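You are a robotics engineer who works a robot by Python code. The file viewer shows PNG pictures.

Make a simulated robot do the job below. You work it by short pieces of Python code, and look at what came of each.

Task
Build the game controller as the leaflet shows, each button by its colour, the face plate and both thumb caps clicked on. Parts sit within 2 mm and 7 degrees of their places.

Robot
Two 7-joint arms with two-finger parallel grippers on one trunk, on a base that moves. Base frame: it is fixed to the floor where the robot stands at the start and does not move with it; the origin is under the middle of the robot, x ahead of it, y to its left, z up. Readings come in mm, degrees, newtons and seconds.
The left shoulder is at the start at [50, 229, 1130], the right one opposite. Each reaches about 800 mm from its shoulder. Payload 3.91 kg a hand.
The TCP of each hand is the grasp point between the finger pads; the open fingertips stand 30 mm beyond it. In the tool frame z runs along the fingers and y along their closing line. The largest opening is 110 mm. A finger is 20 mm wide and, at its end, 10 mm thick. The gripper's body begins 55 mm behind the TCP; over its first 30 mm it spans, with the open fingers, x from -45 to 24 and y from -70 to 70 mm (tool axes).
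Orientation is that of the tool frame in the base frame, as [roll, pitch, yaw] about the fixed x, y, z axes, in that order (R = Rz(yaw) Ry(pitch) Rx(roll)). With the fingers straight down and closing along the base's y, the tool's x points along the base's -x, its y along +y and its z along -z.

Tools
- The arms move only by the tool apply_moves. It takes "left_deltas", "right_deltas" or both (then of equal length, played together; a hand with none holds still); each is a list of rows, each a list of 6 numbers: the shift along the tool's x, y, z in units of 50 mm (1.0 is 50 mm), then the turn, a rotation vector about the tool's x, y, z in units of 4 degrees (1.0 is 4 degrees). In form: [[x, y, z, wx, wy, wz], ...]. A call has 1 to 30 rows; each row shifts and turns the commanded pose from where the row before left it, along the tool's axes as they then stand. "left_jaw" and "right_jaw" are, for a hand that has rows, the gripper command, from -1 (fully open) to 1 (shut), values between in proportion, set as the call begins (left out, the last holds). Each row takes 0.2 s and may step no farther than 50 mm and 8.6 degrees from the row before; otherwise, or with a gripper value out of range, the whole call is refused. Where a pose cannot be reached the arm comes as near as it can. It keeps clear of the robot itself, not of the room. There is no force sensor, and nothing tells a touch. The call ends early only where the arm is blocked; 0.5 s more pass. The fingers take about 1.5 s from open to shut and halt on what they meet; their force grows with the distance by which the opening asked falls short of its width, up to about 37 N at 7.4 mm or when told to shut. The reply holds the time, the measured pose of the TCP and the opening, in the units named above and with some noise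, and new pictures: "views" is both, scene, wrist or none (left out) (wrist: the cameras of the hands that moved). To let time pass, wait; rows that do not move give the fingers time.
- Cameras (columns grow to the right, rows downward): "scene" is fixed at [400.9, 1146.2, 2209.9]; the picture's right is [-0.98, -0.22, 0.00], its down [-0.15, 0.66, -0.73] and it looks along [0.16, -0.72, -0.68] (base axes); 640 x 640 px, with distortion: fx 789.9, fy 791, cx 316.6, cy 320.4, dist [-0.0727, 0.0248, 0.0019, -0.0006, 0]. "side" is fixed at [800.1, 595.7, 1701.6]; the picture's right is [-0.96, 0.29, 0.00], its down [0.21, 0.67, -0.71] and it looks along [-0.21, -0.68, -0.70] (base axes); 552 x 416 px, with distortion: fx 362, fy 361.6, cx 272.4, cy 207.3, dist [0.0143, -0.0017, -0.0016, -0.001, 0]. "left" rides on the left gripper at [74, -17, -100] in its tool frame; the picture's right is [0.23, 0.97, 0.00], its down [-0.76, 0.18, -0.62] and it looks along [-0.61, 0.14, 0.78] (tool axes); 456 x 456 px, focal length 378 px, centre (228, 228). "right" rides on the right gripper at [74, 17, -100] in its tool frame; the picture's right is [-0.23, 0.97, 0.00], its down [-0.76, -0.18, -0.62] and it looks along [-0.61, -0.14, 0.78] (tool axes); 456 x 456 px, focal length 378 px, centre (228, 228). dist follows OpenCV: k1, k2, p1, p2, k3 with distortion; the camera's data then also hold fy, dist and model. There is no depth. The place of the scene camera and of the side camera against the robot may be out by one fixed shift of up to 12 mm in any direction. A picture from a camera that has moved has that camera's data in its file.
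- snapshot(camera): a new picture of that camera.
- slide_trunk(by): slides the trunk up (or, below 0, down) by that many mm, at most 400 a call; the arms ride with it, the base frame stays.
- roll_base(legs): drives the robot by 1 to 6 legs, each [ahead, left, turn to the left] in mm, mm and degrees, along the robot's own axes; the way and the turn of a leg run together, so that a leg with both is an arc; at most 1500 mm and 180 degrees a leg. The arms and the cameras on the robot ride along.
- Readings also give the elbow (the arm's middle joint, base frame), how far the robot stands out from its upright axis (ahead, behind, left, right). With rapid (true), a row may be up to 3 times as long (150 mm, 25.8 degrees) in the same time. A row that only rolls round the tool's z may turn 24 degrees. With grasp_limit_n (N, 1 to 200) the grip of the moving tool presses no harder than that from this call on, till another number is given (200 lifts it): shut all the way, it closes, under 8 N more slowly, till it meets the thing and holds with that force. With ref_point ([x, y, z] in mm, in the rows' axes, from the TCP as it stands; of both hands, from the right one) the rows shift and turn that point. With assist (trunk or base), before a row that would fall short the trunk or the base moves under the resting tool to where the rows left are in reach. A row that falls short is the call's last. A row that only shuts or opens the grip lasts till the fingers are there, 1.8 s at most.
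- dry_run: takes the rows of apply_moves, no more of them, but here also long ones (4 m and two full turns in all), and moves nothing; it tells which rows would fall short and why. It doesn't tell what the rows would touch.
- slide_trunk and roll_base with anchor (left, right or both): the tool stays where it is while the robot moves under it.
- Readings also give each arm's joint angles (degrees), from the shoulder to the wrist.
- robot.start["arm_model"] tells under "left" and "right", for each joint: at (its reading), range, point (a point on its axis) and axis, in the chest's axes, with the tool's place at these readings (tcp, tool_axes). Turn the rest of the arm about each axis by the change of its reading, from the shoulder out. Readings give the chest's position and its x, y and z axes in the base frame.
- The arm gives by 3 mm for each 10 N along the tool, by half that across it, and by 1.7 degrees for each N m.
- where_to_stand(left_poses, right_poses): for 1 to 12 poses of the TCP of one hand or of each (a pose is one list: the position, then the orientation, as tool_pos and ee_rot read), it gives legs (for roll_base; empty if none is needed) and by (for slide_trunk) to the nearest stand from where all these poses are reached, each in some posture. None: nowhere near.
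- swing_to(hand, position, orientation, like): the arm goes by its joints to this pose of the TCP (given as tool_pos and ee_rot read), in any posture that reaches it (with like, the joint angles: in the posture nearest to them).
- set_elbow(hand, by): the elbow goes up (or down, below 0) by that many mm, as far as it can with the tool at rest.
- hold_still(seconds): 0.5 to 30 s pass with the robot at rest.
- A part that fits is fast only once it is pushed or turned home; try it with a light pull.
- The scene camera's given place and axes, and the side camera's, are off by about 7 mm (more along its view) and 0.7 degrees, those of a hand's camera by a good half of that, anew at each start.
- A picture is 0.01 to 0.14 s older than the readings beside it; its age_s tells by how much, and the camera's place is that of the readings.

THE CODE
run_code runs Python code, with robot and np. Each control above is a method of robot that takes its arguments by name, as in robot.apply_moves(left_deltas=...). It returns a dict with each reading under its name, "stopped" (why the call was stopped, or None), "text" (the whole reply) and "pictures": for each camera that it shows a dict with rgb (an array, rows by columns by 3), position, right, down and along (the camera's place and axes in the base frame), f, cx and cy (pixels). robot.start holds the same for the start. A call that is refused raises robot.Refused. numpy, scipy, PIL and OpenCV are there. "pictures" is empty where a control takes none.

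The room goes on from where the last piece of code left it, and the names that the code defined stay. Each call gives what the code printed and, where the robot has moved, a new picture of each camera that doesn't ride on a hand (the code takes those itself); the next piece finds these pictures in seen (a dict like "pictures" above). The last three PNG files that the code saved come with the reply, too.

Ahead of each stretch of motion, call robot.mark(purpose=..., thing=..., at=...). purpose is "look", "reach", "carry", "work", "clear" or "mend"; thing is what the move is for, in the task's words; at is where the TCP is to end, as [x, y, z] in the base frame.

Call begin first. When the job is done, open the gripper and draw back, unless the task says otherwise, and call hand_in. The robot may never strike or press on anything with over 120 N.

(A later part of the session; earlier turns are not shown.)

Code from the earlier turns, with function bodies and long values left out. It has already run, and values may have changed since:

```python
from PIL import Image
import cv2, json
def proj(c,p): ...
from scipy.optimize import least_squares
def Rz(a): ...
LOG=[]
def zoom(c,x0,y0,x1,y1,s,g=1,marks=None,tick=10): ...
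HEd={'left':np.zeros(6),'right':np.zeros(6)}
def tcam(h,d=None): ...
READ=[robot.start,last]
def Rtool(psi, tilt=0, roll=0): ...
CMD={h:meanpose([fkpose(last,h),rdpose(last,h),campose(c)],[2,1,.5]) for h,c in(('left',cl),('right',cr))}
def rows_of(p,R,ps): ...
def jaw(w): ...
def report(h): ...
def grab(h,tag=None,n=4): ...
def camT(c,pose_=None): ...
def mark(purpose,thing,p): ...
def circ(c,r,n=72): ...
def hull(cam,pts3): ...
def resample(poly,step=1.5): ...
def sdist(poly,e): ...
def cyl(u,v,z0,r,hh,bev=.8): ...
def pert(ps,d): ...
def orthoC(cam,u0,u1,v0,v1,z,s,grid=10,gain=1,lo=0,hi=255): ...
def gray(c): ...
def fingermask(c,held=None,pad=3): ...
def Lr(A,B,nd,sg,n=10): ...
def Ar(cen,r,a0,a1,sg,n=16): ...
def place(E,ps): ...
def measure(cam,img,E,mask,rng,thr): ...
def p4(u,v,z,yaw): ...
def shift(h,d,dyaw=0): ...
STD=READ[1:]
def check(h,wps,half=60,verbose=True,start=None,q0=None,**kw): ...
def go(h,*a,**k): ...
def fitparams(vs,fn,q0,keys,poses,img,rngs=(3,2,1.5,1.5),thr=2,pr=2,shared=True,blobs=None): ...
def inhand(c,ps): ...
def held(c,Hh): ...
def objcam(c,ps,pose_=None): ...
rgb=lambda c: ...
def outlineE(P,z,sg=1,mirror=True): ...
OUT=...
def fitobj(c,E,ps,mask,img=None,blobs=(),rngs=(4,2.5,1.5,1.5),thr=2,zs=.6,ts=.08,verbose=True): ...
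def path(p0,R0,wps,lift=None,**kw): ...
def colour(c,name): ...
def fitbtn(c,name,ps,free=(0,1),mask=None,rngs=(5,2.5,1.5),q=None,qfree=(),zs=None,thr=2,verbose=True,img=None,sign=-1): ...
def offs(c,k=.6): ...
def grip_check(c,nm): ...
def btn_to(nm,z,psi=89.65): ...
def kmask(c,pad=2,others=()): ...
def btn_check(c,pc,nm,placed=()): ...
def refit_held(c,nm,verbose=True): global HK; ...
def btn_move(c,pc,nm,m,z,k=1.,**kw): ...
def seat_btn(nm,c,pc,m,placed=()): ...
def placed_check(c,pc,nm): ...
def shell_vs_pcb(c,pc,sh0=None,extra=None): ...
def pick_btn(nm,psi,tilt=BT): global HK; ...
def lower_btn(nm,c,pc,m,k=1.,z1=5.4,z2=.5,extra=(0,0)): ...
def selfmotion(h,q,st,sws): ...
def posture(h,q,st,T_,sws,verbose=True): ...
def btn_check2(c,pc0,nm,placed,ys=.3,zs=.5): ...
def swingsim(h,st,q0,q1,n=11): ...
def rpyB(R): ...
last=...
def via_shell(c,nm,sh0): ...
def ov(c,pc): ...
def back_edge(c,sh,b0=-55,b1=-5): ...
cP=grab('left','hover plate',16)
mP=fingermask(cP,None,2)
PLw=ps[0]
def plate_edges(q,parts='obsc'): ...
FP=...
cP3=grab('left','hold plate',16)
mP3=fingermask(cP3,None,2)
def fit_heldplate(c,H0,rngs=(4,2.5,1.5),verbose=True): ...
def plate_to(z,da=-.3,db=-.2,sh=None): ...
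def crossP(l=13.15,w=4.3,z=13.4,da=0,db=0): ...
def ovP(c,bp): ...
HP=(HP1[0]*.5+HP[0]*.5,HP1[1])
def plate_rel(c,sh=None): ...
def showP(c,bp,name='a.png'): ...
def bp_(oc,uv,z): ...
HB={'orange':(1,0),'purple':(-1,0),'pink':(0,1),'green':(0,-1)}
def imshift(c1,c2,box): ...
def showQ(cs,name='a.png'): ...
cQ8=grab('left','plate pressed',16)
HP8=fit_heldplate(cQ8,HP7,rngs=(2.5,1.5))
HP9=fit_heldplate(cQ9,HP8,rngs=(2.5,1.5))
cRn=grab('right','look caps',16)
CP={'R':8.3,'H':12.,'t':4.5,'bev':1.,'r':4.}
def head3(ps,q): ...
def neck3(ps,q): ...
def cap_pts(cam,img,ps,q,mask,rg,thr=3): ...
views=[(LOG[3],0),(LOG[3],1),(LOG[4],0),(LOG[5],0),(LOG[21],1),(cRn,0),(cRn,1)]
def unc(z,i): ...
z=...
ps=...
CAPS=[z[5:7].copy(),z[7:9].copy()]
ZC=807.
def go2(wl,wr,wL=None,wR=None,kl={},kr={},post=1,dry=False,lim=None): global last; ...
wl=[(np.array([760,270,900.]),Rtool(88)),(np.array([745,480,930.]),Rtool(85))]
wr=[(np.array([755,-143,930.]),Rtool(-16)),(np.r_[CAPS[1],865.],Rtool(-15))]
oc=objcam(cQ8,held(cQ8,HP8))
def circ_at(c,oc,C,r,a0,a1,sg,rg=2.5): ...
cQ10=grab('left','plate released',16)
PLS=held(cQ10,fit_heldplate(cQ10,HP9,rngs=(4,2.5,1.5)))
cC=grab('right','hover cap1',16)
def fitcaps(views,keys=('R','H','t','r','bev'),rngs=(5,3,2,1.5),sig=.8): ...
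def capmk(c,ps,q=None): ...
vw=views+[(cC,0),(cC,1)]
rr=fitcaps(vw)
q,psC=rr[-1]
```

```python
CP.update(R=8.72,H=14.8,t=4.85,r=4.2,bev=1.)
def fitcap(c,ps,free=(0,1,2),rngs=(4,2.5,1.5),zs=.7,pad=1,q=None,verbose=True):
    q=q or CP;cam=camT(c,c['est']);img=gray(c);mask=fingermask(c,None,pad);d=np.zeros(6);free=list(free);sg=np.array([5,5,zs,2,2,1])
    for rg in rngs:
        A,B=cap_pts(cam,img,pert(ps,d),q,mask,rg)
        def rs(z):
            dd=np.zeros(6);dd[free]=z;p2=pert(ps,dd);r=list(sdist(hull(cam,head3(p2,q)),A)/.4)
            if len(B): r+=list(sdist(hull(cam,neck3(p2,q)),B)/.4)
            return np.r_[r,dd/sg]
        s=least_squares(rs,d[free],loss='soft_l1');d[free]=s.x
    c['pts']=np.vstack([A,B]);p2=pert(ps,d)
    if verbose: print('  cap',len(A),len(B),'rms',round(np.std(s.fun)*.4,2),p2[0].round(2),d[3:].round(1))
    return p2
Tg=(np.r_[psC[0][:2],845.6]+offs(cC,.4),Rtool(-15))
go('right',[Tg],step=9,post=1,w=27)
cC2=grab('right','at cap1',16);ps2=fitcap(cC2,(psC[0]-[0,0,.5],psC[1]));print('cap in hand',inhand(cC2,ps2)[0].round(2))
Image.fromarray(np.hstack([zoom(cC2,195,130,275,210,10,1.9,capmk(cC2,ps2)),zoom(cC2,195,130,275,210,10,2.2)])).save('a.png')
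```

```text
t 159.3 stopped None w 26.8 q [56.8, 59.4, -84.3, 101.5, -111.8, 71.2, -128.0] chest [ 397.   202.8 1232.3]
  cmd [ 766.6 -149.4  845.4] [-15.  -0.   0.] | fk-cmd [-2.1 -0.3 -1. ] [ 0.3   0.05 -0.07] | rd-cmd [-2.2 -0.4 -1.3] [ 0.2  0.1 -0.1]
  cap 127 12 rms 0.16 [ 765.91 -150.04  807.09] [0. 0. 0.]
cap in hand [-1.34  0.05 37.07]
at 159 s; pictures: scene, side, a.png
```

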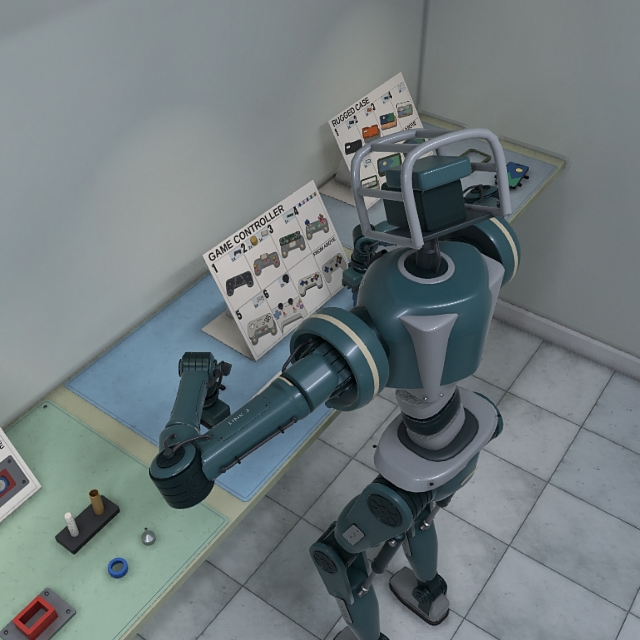

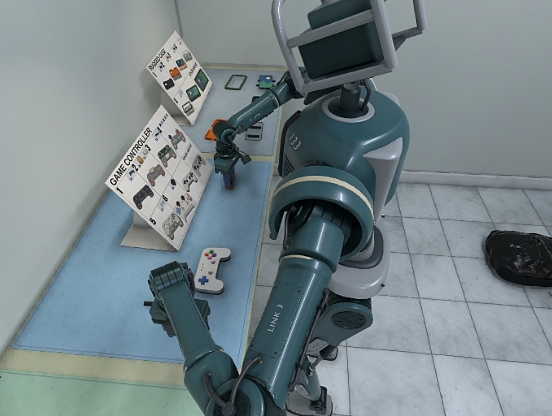

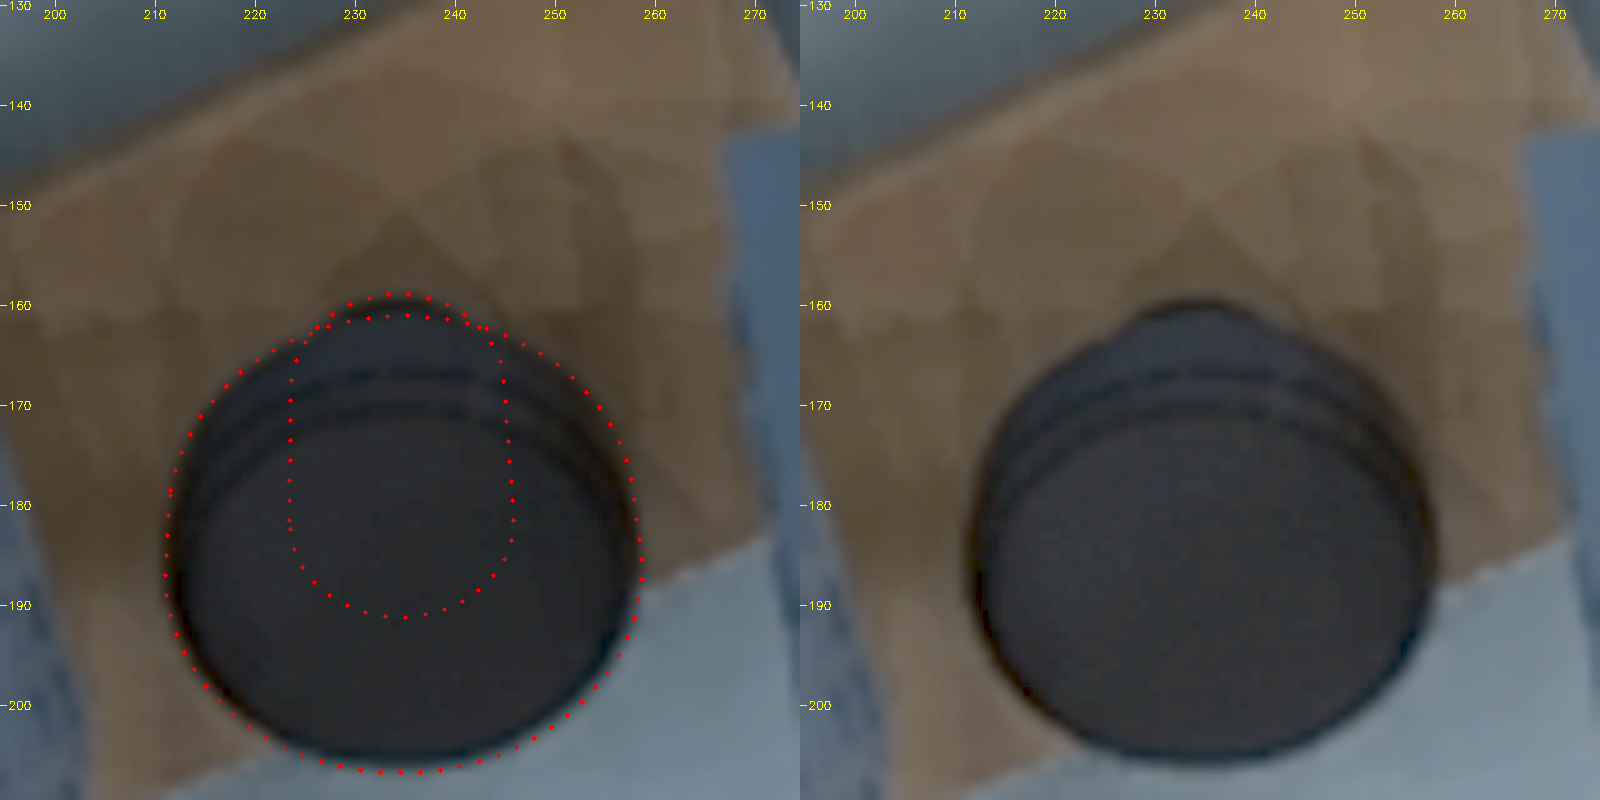

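```python
go('right',[],w=0,lim=30,post=1)
cC3=grab('right','hold cap1',16);HC=inhand(cC2,ps2);ps3=fitcap(cC3,held(cC3,HC),rngs=(2.5,1.5),zs=.4);HC3=inhand(cC3,ps3);print('HC',HC3[0].round(2))
STEM={'far':np.array([-7.75,19.05,18.2]),'near':np.array([-7.55,-19.25,18.2])}
def cap_to(nm,z,psi,pl=None,H=None):
    pl=pl or PLS;H=H or HC;R=Rtool(psi);return pl[0]+pl[1]@(STEM[nm]+[0,0,z])-R@H[0],R
mark('carry','thumb cap',cap_to('far',-6,8)[0])
go('right',[shift('right',[0,0,15])],step=6)
cC4=grab('right','lifted cap1',16);ps4=fitcap(cC4,held(cC4,HC3),rngs=(2.5,1.5),zs=.4);HC4=inhand(cC4,ps4);print('HC',HC4[0].round(2))
Image.fromarray(np.hstack([zoom(cC3,170,90,300,220,6,1.9,capmk(cC3,ps3)),zoom(cC4,170,90,300,220,6,1.9)])).save('a.png')
```

```text
t 160.3 stopped None w 16.7 q [56.9, 59.2, -84.2, 101.4, -111.8, 71.3, -128.0] chest [ 397.   202.8 1232.3]
  cmd [ 766.6 -149.4  845.4] [-15.  -0.   0.] | fk-cmd [-0.6  0.6 -0.2] [ 0.35  0.16 -0.03] | rd-cmd [-1.4 -0.5  0.5] [ 0.2  0.1 -0.1]
  cap 62 12 rms 0.13 [ 766.84 -149.25  808.84] [0. 0. 0.]
HC [-0.85  0.14 36.6 ]
t 161.5 stopped None w 16.7 q [58.0, 60.0, -83.5, 103.1, -110.8, 73.1, -127.7] chest [ 397.   202.9 1232.3]
  cmd [ 766.6 -149.4  860.4] [-15.  -0.   0.] | fk-cmd [-1.1  1.9 -1.4] [ 0.39  0.   -0.  ] | rd-cmd [-1.6  1.9 -1.3] [ 0.2  0.1 -0. ]
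  cap 61 12 rms 0.16 [ 766.67 -147.67  822.15] [0. 0. 0.]
HC [-1.11  0.11 36.98]
at 162 s; pictures: scene, side, a.png
```

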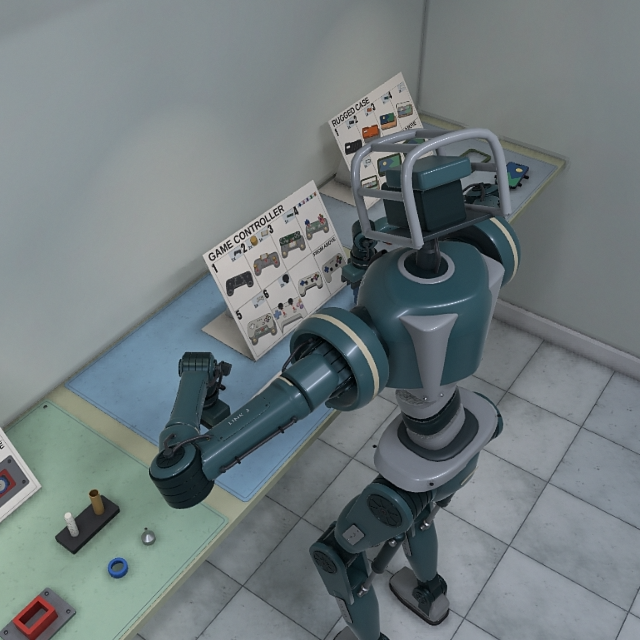

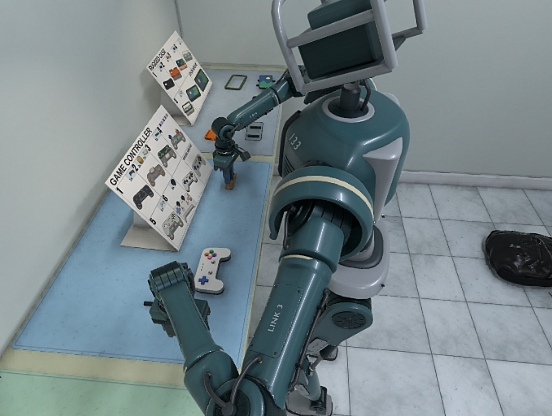

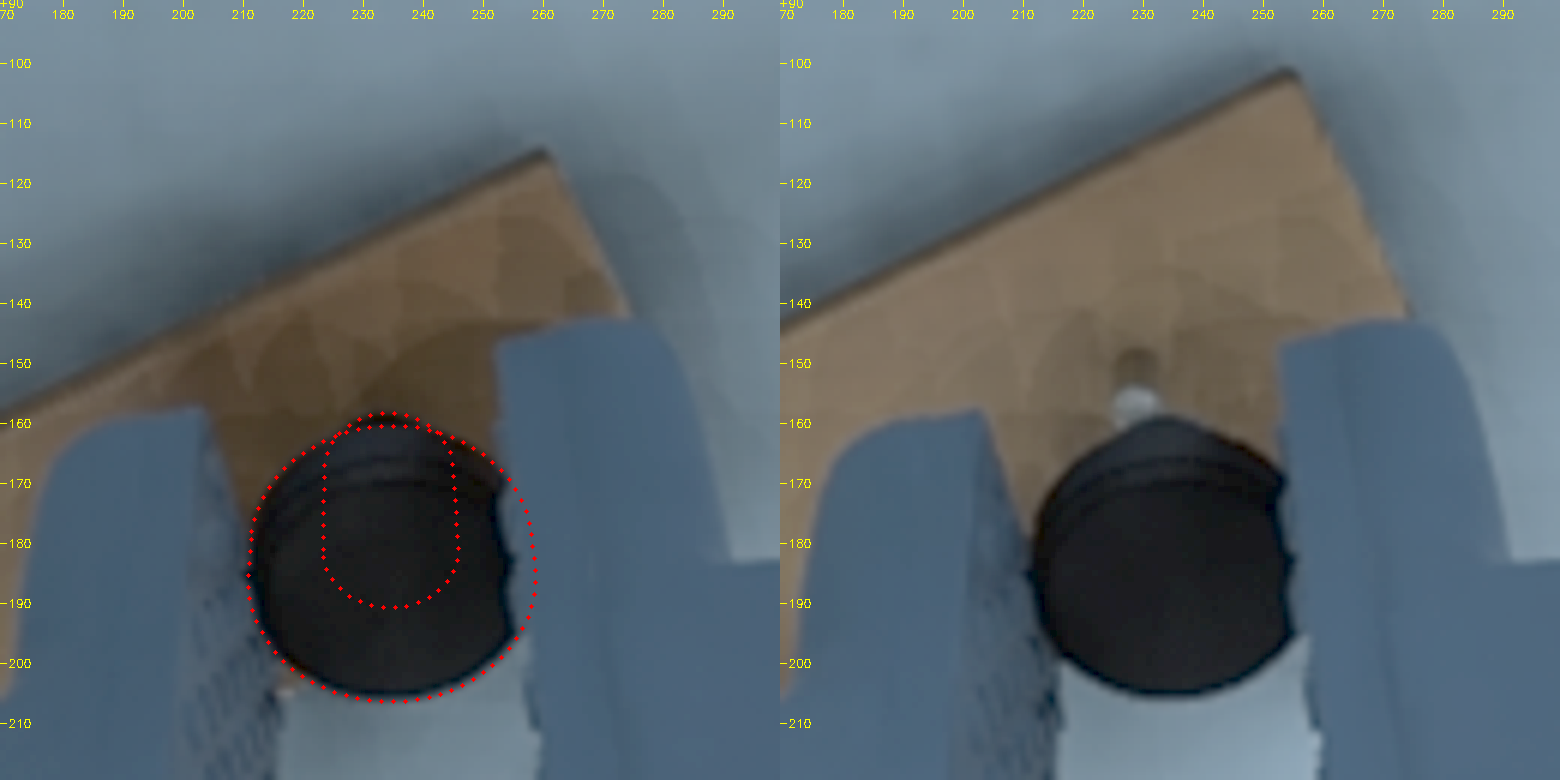

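```python
ims=[]
for cc in(LOG[4],LOG[5],LOG[21],cC,cC2,cC4):
    ims.append(orthoC(camT(cc,cc['est']),748,784,-220,-130,803.,9,grid=5,gain=1.6))
Image.fromarray(np.vstack([np.hstack(ims[i:i+2]) for i in(0,2,4)])).save('a.png')
print(HEd)
```

```text
{'left': array([-0.18704881, -1.30512409, -2.31126662,  0.22917012, -0.11475974, -0.10816602]), 'right': array([-1.5330278 , -2.63694838,  6.13892692, -0.15068607, -0.04905185,  0.12230903])}
at 162 s; pictures: a.png
```

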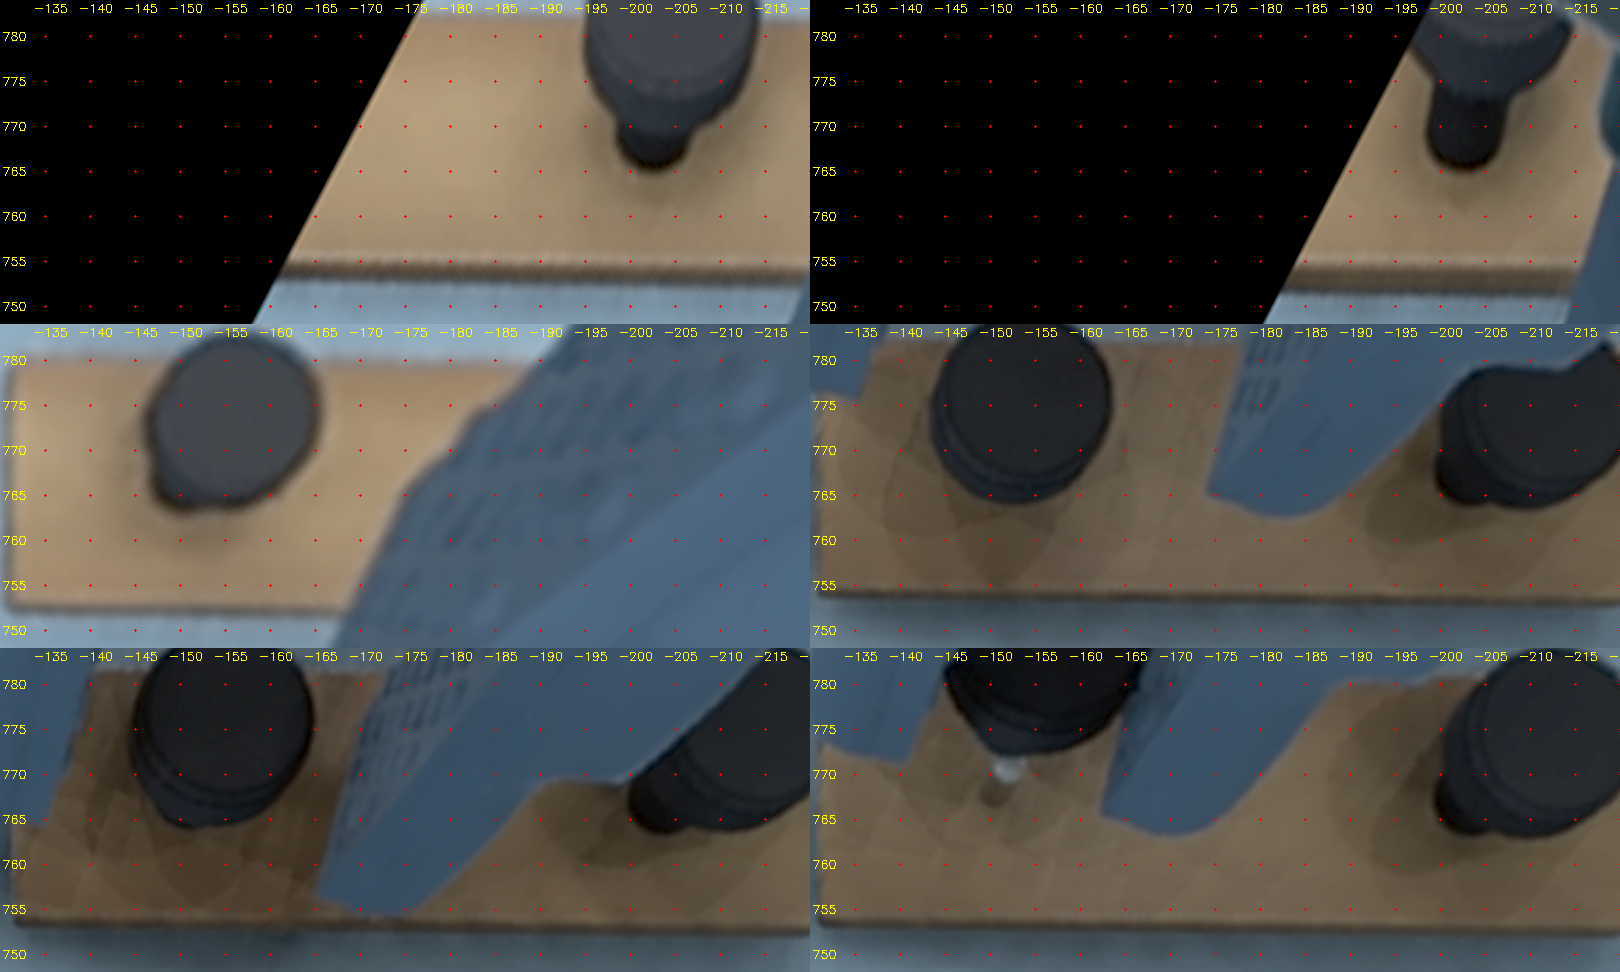

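```python
def strip_edges(L,W):
    X=np.array([1,0,0]);Y=np.array([0,1,0])
    return np.vstack([Lr([-W,-L+2,0],[-W,L-2,0],-X,-1,50),Lr([W,-L+2,0],[W,L-2,0],X,0,50),Lr([-W+2,L,0],[W-2,L,0],Y,0,16),Lr([-W+2,-L,0],[W-2,-L,0],-Y,0,16)])
VW=[(LOG[3],(0,1)),(cRn,(0,1)),(LOG[21],(1,)),(LOG[4],(0,)),(LOG[5],(0,)),(cC,(0,1)),(cC2,(0,1)),(cC4,(0,))]
names=['R','H','t','r','bias','L','W','yaw','zs','u','v','du0','v0','du1','v1']
g0=dict(R=8.95,H=15.2,t=5.,r=4.3,bias=0,L=46.,W=14.,yaw=-.6,zs=803.4,u=767.8,v=-177.2,du0=0,v0=-26.3,du1=0,v1=26.3)
def run(zsig):
    z=np.r_[[g0[k] for k in names],np.zeros(6*len(VW))];z0=z.copy();nk=len(names)
    def un(z,i):
        g=dict(zip(names,z[:nk]));c=VW[i][0];d=z[nk+6*i:nk+6*i+6];cam=camT(c,pert(c['est'],d));S=(np.array([g['u'],g['v'],g['zs']]),Rz(g['yaw']))
        q={**CP,**{k:g[k] for k in('R','H','t','r')}};caps=[(S[0]+S[1]@[g['du%d'%j],g['v%d'%j],0.],S[1]) for j in(0,1)];return g,cam,S,q,caps
    for rg in(4,3,2,1.5):
        M=[]
        for i,(c,js) in enumerate(VW):
            g,cam,S,q,caps=un(z,i);fm_=fingermask(c,None,2);m=fm_.astype(np.uint8)
            for P3 in [head3(cp,q) for cp in caps]+([head3(held(c,HC4),CP)] if c is cC4 else []):
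                k=np.zeros_like(m);cv2.fillConvexPoly(k,hull(cam,P3).round().astype(np.int32),1);m|=cv2.dilate(k,np.ones((7,7),np.uint8))
            E=place(strip_edges(g['L'],g['W']),S);e,n,ok=measure(cam,gray(c),E,m>0,rg,1.5)
            im2=c['rgb'][...,0].astype(np.float32)-c['rgb'][...,2];E2=E.copy();E2[:,9]=-1;e2,n2,ok2=measure(cam,im2,E2,m>0,rg,1.5);e[50:]=e2[50:];ok[50:]=ok2[50:]
            M.append((e,n,ok,[cap_pts(cam,gray(c),caps[j],q,fm_,rg) for j in js]))
        def rs(z):
            r=[]
            for i,(c,js) in enumerate(VW):
                g,cam,S,q,caps=un(z,i);e,n,ok,cp=M[i]
                r+=list((((proj(cam,place(strip_edges(g['L'],g['W']),S)[:,:3])-e)*n).sum(1)/np.r_[np.full(50,.5),np.full(82,.8)])[ok])
                for j,(A,B) in zip(js,cp):
                    if len(A): r+=list((sdist(hull(cam,head3(caps[j],q)),A)-g['bias'])/.5)
                    if len(B): r+=list((sdist(hull(cam,neck3(caps[j],q)),B)-g['bias'])/.4)
            sg=np.array([2,2,2,2,1,3,3,3,zsig,3,3,.3,2,.3,2])
            return np.r_[r,(z[:nk]-z0[:nk])/sg,(z[nk:].reshape(-1,6)/[.8,.8,.7,.12,.12,.15]).ravel()]
        s=least_squares(rs,z,loss='soft_l1',max_nfev=12);z=s.x
    sg=np.sqrt(np.diag(np.linalg.inv(s.jac.T@s.jac)));print({k:(round(float(z[i]),2),round(float(sg[i]),2)) for i,k in enumerate(names)})
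    g,cam,S,q,caps=un(z,6);p,R=pert(cC2['est'],z[nk+36:nk+42]);print('cap in hand at cC2',(R.T@(caps[1][0]-p)).round(2));return q,caps,R.T@(caps[1][0]-p),g
res_=run(4.)
```

```text
{'R': (8.96, 0.05), 'H': (15.18, 0.11), 't': (4.86, 0.09), 'r': (4.21, 0.06), 'bias': (-0.24, 0.07), 'L': (44.84, 0.15), 'W': (13.62, 0.06), 'yaw': (-0.62, 0.08), 'zs': (805.54, 0.75), 'u': (765.94, 0.51), 'v': (-175.66, 0.39), 'du0': (0.16, 0.07), 'v0': (-26.23, 0.11), 'du1': (0.18, 0.06), 'v1': (25.67, 0.11)}
cap in hand at cC2 [-2.43 -0.15 39.23]
at 162 s; pictures: none, as the robot has not moved
```

```python
cm=tcam('right')['position'];sC=(39.4-cm[2])/(HC4[0][2]-cm[2]);HC=(cm+sC*(HC4[0]-cm),HC4[1]);print(cm.round(1),sC,HC[0].round(2))
for k in('R','H','t','r','bev'): CP[k]*=sC
CAPS=[res_[1][0][0][:2].copy(),res_[1][1][0][:2].copy()];ZC=805.2
T1=cap_to('far',8,0);print(T1[0])
wps=[(np.array([764,-110,888.]),Rtool(-13)),(np.array([752,205,890.]),Rtool(-1)),T1]
_=check('right',wps,verbose=False);print(_[1].round());go('right',wps,dry=True)
go('right',wps,post=1)
cD=grab('right','hover far stem',16)
Image.fromarray(zoom(cD,60,20,420,300,4,1.2,tick=20)).save('a.png')
```

```text
[ 72.3  14.4 -94.2] 1.0184457133276617 [-2.47 -0.15 39.4 ]
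[750.41853484 256.12688938 874.32254162]
[  60.   -2.  -90.   87. -120.   89.  -99.]
12 every row is in reach
t 164.3 stopped None w 16.7 q [60.5, -2.2, -90.7, 86.5, -119.3, 88.5, -98.4] chest [ 397.   202.9 1232.3]
  cmd [750.4 256.1 874.3] [ 0. -0.  0.] | fk-cmd [-2.4  3.6 -0.7] [-0.01 -0.13  0.27] | rd-cmd [-2.9  3.6 -2.1] [-0.1  0.   0.3]
at 164 s; pictures: scene, side, a.png
```

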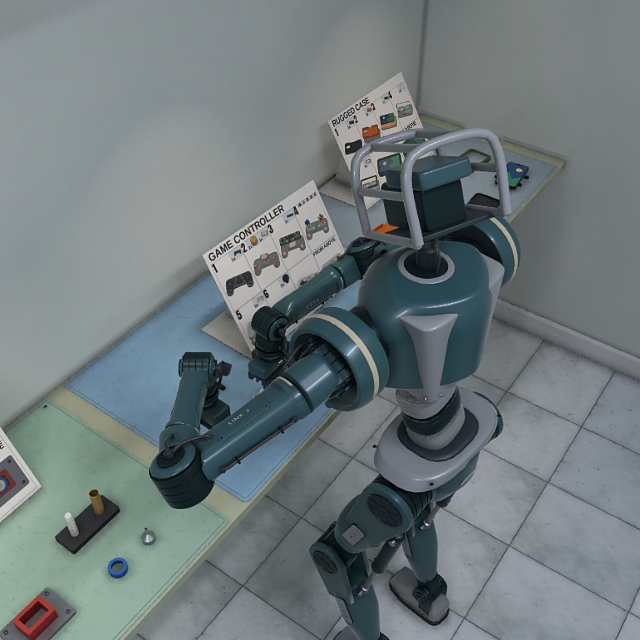

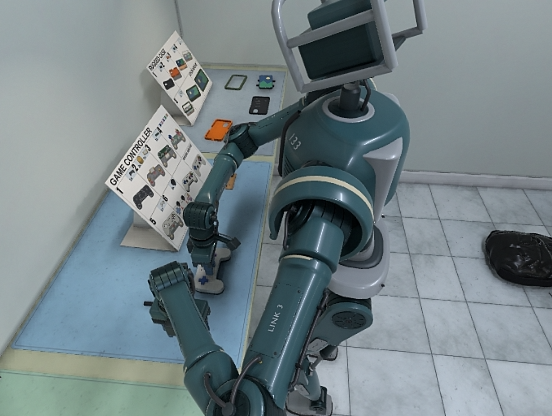

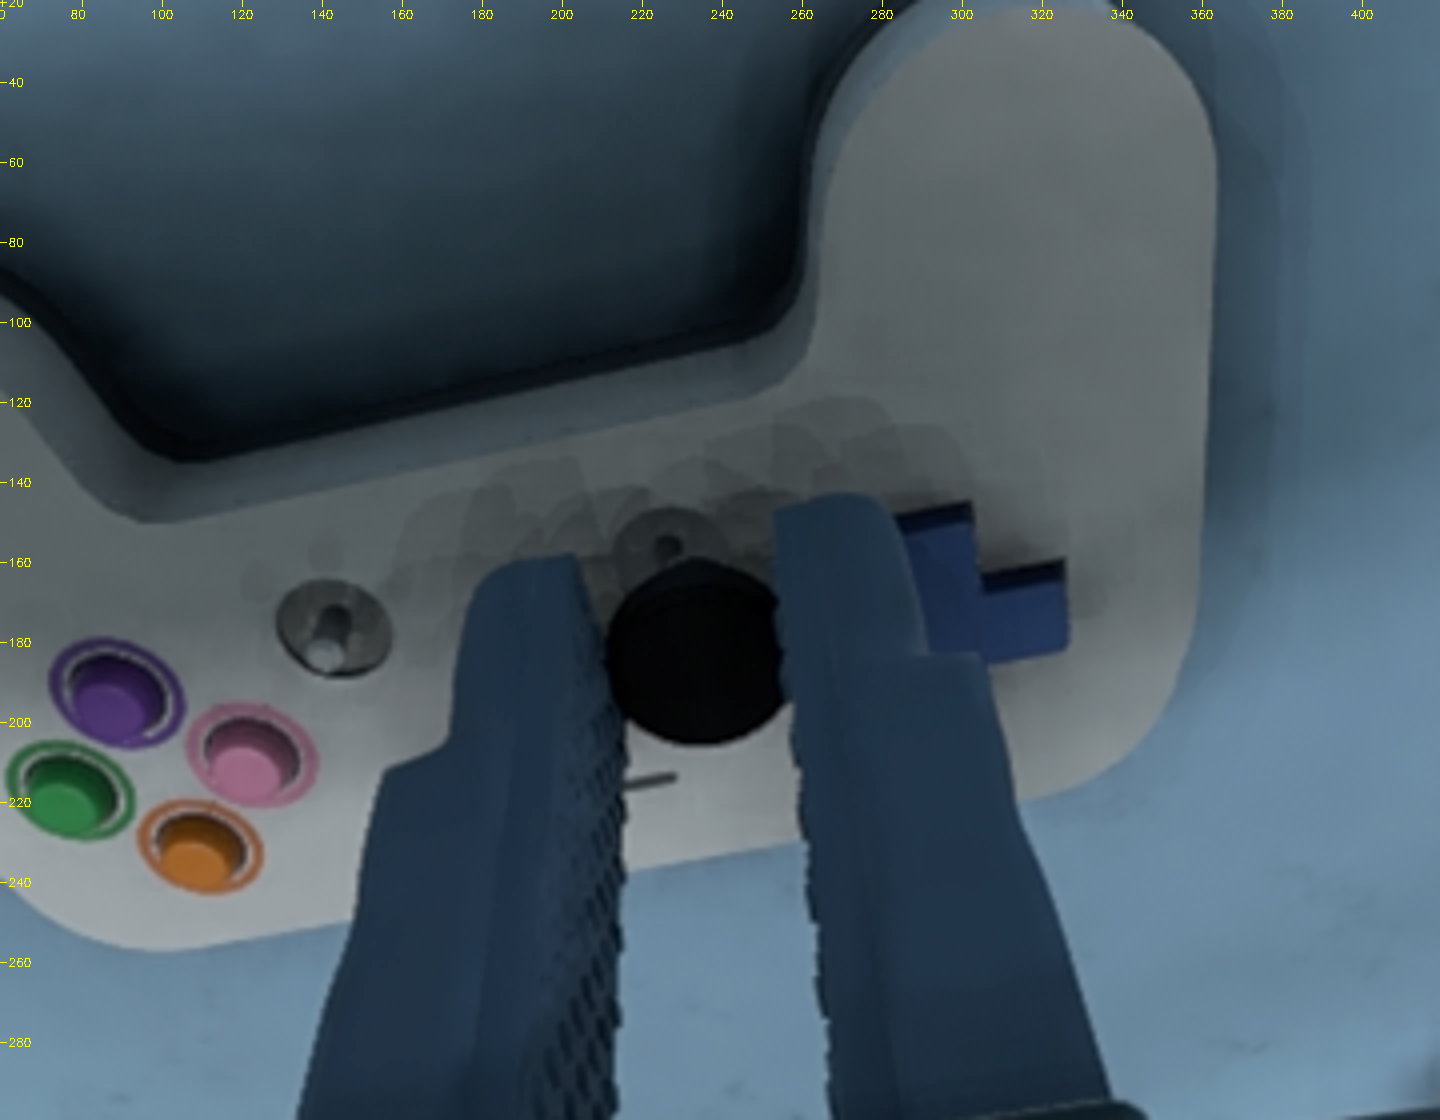

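```python
FP['ro']=7.6
def plate_top(q):
    h=q['h'];O=outlineE(OUT[::2],h,0);O[:,:2]+=O[:,6:8]*q['off'];E=[O]
    for da,db in((1,0),(-1,0),(0,1),(0,-1)): E+=[Ar([q['ag']+da*q['d'],-q['bg']+db*q['d'],h],q['ro'],0,340,0,18)]
    for s in(-1,1): E+=[Ar([q['as_'],s*q['bs'],h],q['rs'],80,280,1,16)]
    return np.vstack(E)
def ringE(q): return np.vstack([plate_edges(q),np.vstack([Ar([q['ag']+da*q['d'],-q['bg']+db*q['d'],q['h']],q['ro'],0,340,0,18) for da,db in((1,0),(-1,0),(0,1),(0,-1))])])
FP,_=fitparams([(cP,mP),(cP3,mP3)],ringE,FP,['ro'],[ps[0] if False else PLw,held(cP3,HP)],rgb,thr=1.5,shared=False,rngs=(2,1.5))
def capmask(c,pl,placed=()):
    m=fingermask(c,head3(HC,CP),2).astype(np.uint8);oc=objcam(c,pl)
    def add(P3,d=5):
        k=np.zeros_like(m);cv2.fillConvexPoly(k,hull(oc,P3).round().astype(np.int32),1);m[:]|=cv2.dilate(k,np.ones((d,d),np.uint8))
    for o,(da,db) in HB.items(): add(cyl(FP['ag']+da*FP['d'],-FP['bg']+db*FP['d'],13.6,18.2,4.8),3)
    for nm in placed: add(head3(p4(*STEM[nm][:2],11,0),CP));add(neck3(p4(*STEM[nm][:2],11,0),CP))
    return m>0
def cap_check(c,pl,nm,placed=(),rngs=(6,3,1.5,1.5)):
    pl=fitobj(c,plate_top(FP),pl,capmask(c,pl,placed),img=rgb(c),rngs=rngs,zs=1.2,ts=.2,thr=1.5);pts_=c['pts']
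    ps_=fitcap(c,held(c,HC),free=(0,1),rngs=(2.5,1.5),verbose=False);Hn=inhand(c,ps_)
    m=pl[1].T@(ps_[0]-pl[0])-STEM[nm];print(nm,'cap vs stem top',m.round(2),'in hand',Hn[0].round(2),'tilt',(pl[1].T@ps_[1][:,2]).round(3));c['pts']=pts_;return pl,m
def stemmk(c,pl):
    oc=objcam(c,pl);return np.vstack([resample(hull(oc,cyl(*STEM[k][:2],10.8,STEM[k][2],2.0)),1.5)[0] for k in STEM])
plD,m=cap_check(cD,PLS,'far')
Image.fromarray(zoom(cD,50,20,380,270,5,1.3,np.vstack([cD['pts'],stemmk(cD,plD)]),tick=20)).save('a.png')
Image.fromarray(np.hstack([zoom(cD,122,157,162,197,18,1.5,stemmk(cD,plD)),zoom(cD,208,138,248,178,18,1.8,stemmk(cD,plD))])).save('b.png')
```

```text
{'ro': (7.7, 0.01)} rms 0.26
   hover plate 258 [736.58  49.63 801.08] [-98.22   0.15   0.05]
   hold plate 214 [736.78  50.47 802.31] [-97.87  -0.01   0.09]
  fit n 122 mad 0.25 out 16 pose [760.4  237.29 808.07] [-0.5   0.11 -0.02] sig [0.07 0.04 0.08 0.09 0.11 0.05]
far cap vs stem top [-2.48  3.21  7.49] in hand [-2.44 -0.15 39.4 ] tilt [ 0.001 -0.007  1.   ]
at 164 s; pictures: a.png, b.png
```

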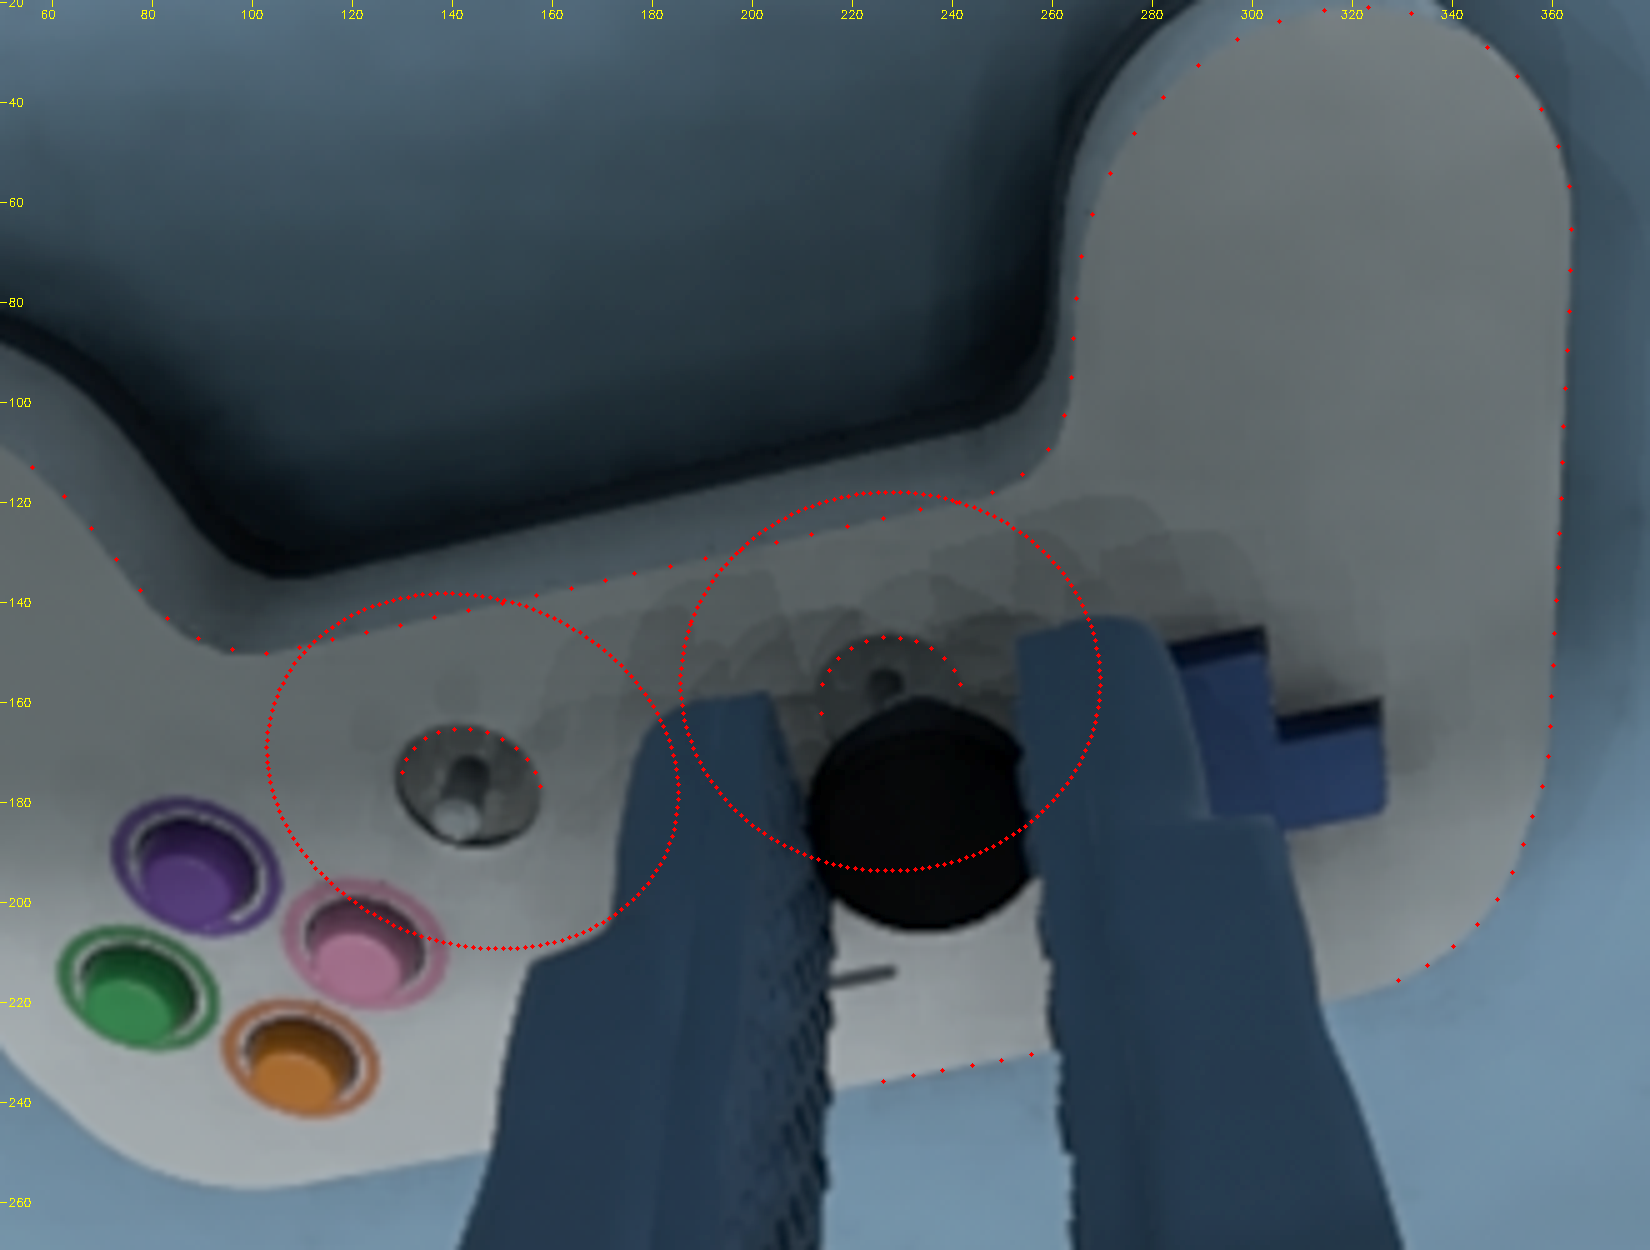

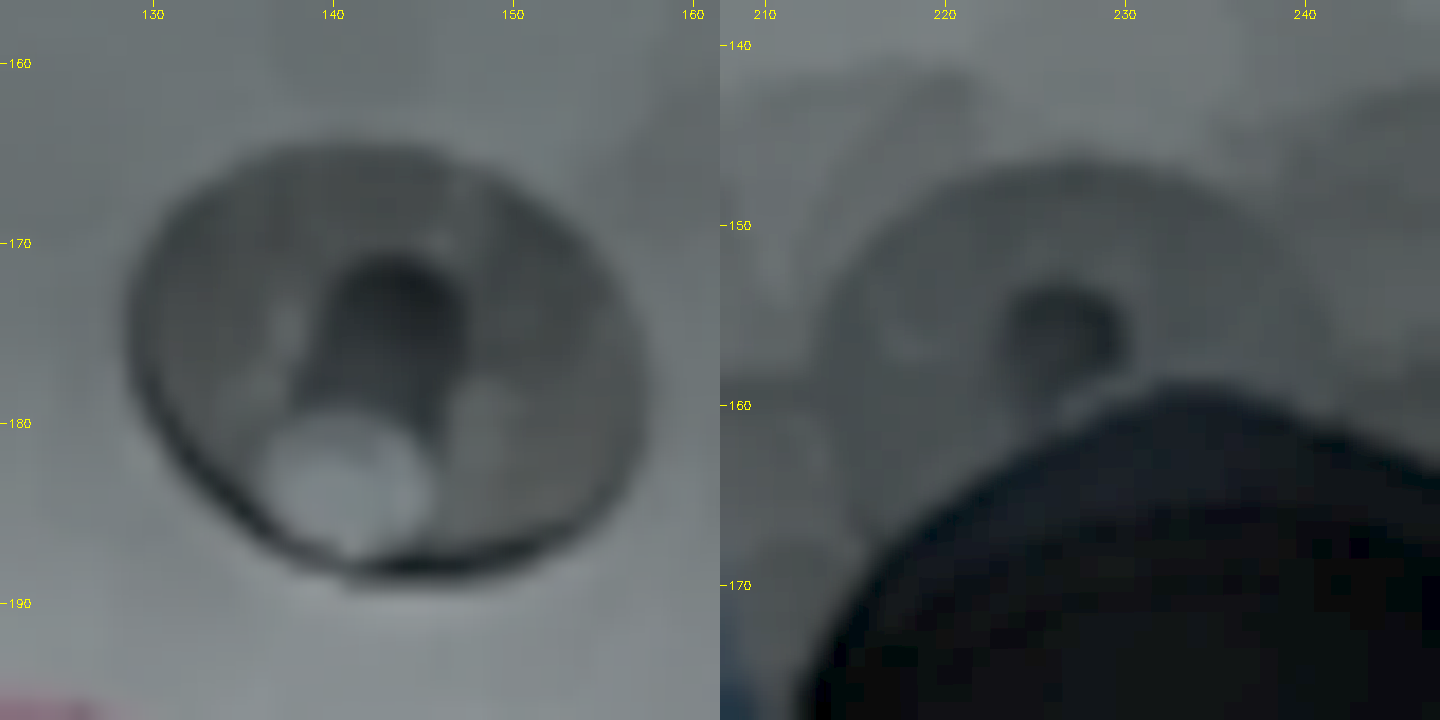

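```python
def cy(a,b,z0,z1,r): return np.vstack([circ([a,b,z0],r,36),circ([a,b,z1],r,36)])
def capmask(c,pl,placed=()):
    m=fingermask(c,head3(HC,CP),2).astype(np.uint8);oc=objcam(c,pl)
    def add(P3,d=5):
        k=np.zeros_like(m);cv2.fillConvexPoly(k,hull(oc,P3).round().astype(np.int32),1);m[:]|=cv2.dilate(k,np.ones((d,d),np.uint8))
    for o,(da,db) in HB.items(): add(cy(FP['ag']+da*FP['d'],-FP['bg']+db*FP['d'],13.6,17.5,4.6),3)
    for nm in placed: add(head3(p4(*STEM[nm][:2],11,0),CP));add(neck3(p4(*STEM[nm][:2],11,0),CP))
    return m>0
def stemmk(c,pl):
    oc=objcam(c,pl);return np.vstack([resample(hull(oc,cy(*STEM[k][:2],10.8,STEM[k][2],2.0)),1.5)[0] for k in STEM]+[proj(oc,circ(STEM['near'],2.0,16))])
plD,m=cap_check(cD,PLS,'far')
Image.fromarray(zoom(cD,30,20,380,270,4,1.3,cD['pts'],tick=20)).save('a.png')
Image.fromarray(np.hstack([zoom(cD,122,157,162,197,18,1.5,stemmk(cD,plD)),zoom(cD,208,138,248,178,18,1.8,stemmk(cD,plD))])).save('b.png')
```

```text
fit n 198 mad 0.23 out 16 pose [760.26 237.19 808.21] [-0.53  0.25  0.15] sig [0.05 0.03 0.06 0.07 0.08 0.03]
far cap vs stem top [-2.42  3.38  7.26] in hand [-2.44 -0.15 39.4 ] tilt [-0.002 -0.004  1.   ]
at 164 s; pictures: a.png, b.png
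```

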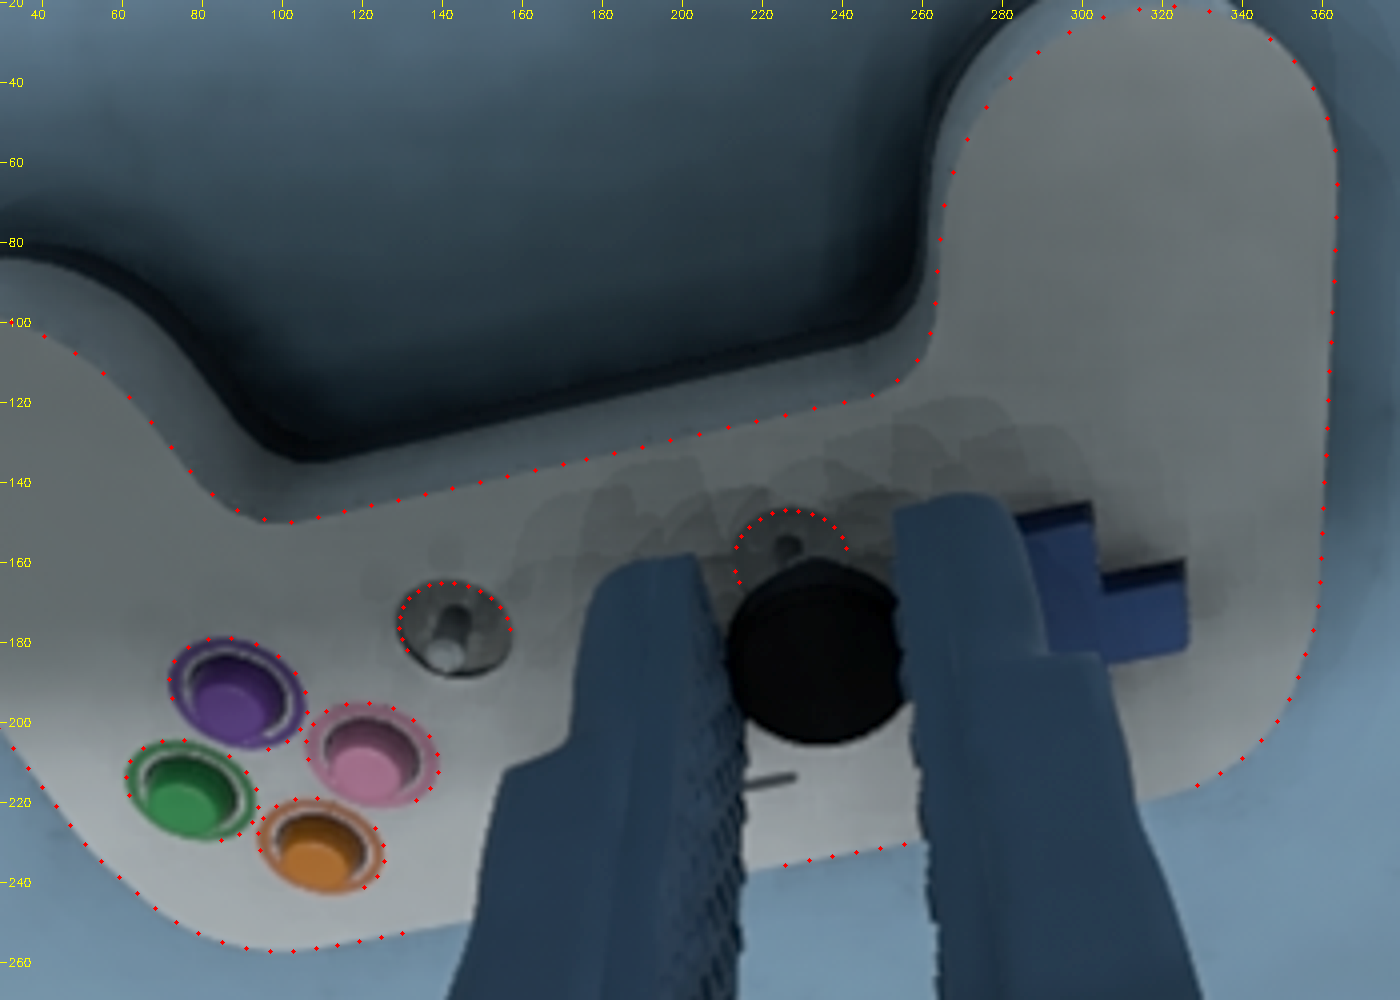

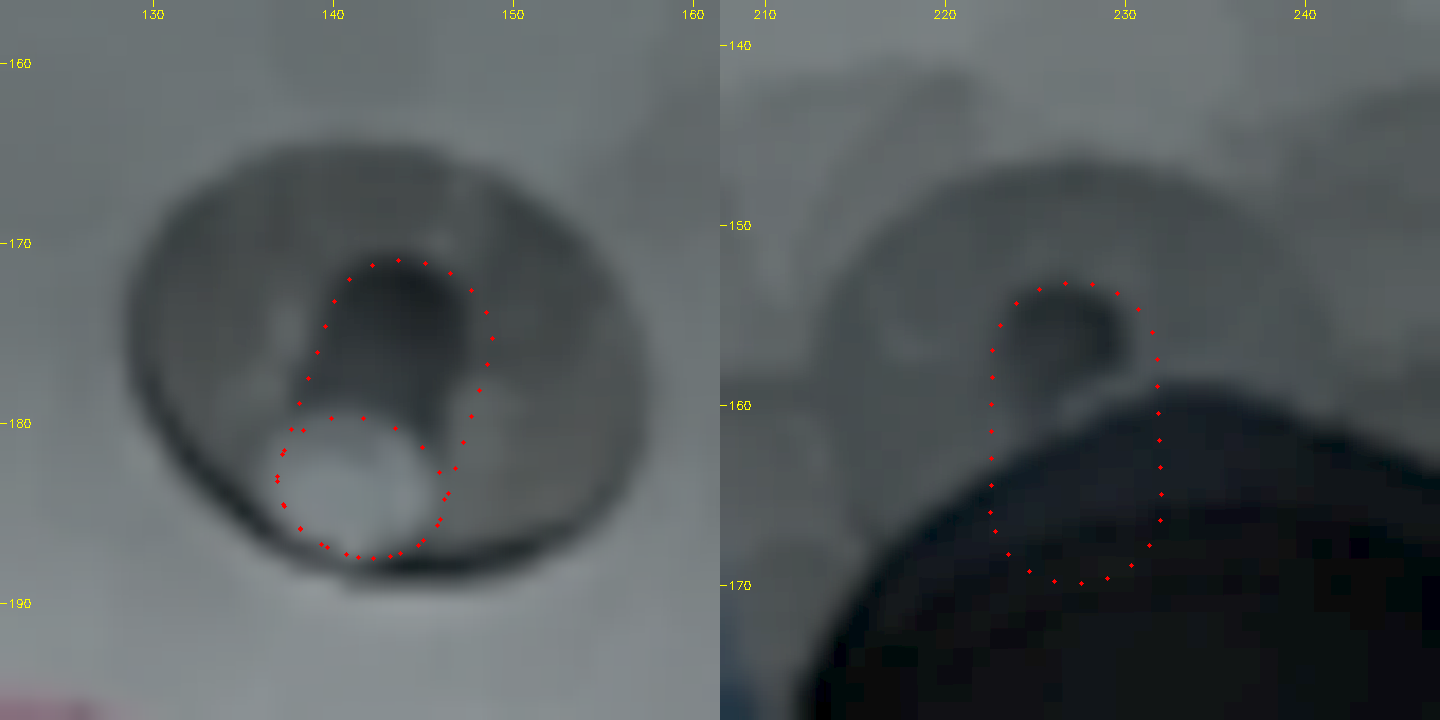

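```python
def ray_(oc,uv):
    d=oc['along']+oc['right']*(uv[0]-oc['cx'])/oc['f']+oc['down']*(uv[1]-oc['cy'])/oc['f'];return oc['position'],d/np.linalg.norm(d)
def tri_(rs_):
    A=sum(np.eye(3)-np.outer(d,d) for p,d in rs_);b=sum((np.eye(3)-np.outer(d,d))@p for p,d in rs_);X=np.linalg.solve(A,b);return X,[np.linalg.norm(np.cross(X-p,d)).round(2) for p,d in rs_]
oL=objcam(cQ8,held(cQ8,HP8));oR=objcam(cD,plD)
print(tri_([ray_(oL,(278.9,151.6)),ray_(oR,(140.7,183.3))]),tri_([ray_(oL,(277.4,141.6)),ray_(oR,(143.4,174.6))]),tri_([ray_(oL,(250.2,224.6)),ray_(oR,(226.5,157.2))]))
STEM={'far':np.array([-7.8,18.72,18.4]),'near':np.array([-7.65,-19.58,18.4])}
PLS=(np.r_[plD[0][:2],808.3],Rz(-.53))
T_=cap_to('far',2.8,0)
go('right',[(T_[0]+offs(cD,.45),T_[1])],step=3,post=1)
cD2=grab('right','near far stem',16);plD2,m=cap_check(cD2,PLS,'far')
def showS(c,pl,name='b.png'): Image.fromarray(np.hstack([zoom(c,205,135,265,195,12,1.9,stemmk(c,pl)),zoom(c,205,135,265,195,12,1.9)])).save(name)
showS(cD2,plD2)
```

```text
(array([ -7.61523734, -19.44760791,  18.17028555]), [np.float64(0.18), np.float64(0.18)]) (array([ -7.7360303 , -19.5669119 ,  10.86759075]), [np.float64(0.06), np.float64(0.06)]) (array([-7.94366274, 18.76243849, 10.89316674]), [np.float64(0.04), np.float64(0.04)])
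t 165.2 stopped None w 16.7 q [60.2, -1.6, -91.0, 86.2, -119.6, 87.8, -98.9] chest [ 397.   202.8 1232.3]
  cmd [751.2 254.6 869.4] [ 0. -0.  0.] | fk-cmd [-1.   1.1 -1.3] [-0.13 -0.1   0.25] | rd-cmd [-0.2  1.4 -1.2] [-0.1  0.   0.4]
  fit n 206 mad 0.23 out 22 pose [761.27 236.47 808.37] [-0.58  0.24  0.12] sig [0.04 0.03 0.05 0.06 0.08 0.03]
far cap vs stem top [-0.78  0.57  2.06] in hand [-2.44 -0.15 39.4 ] tilt [-0.002 -0.005  1.   ]
at 165 s; pictures: scene, side, b.png
```

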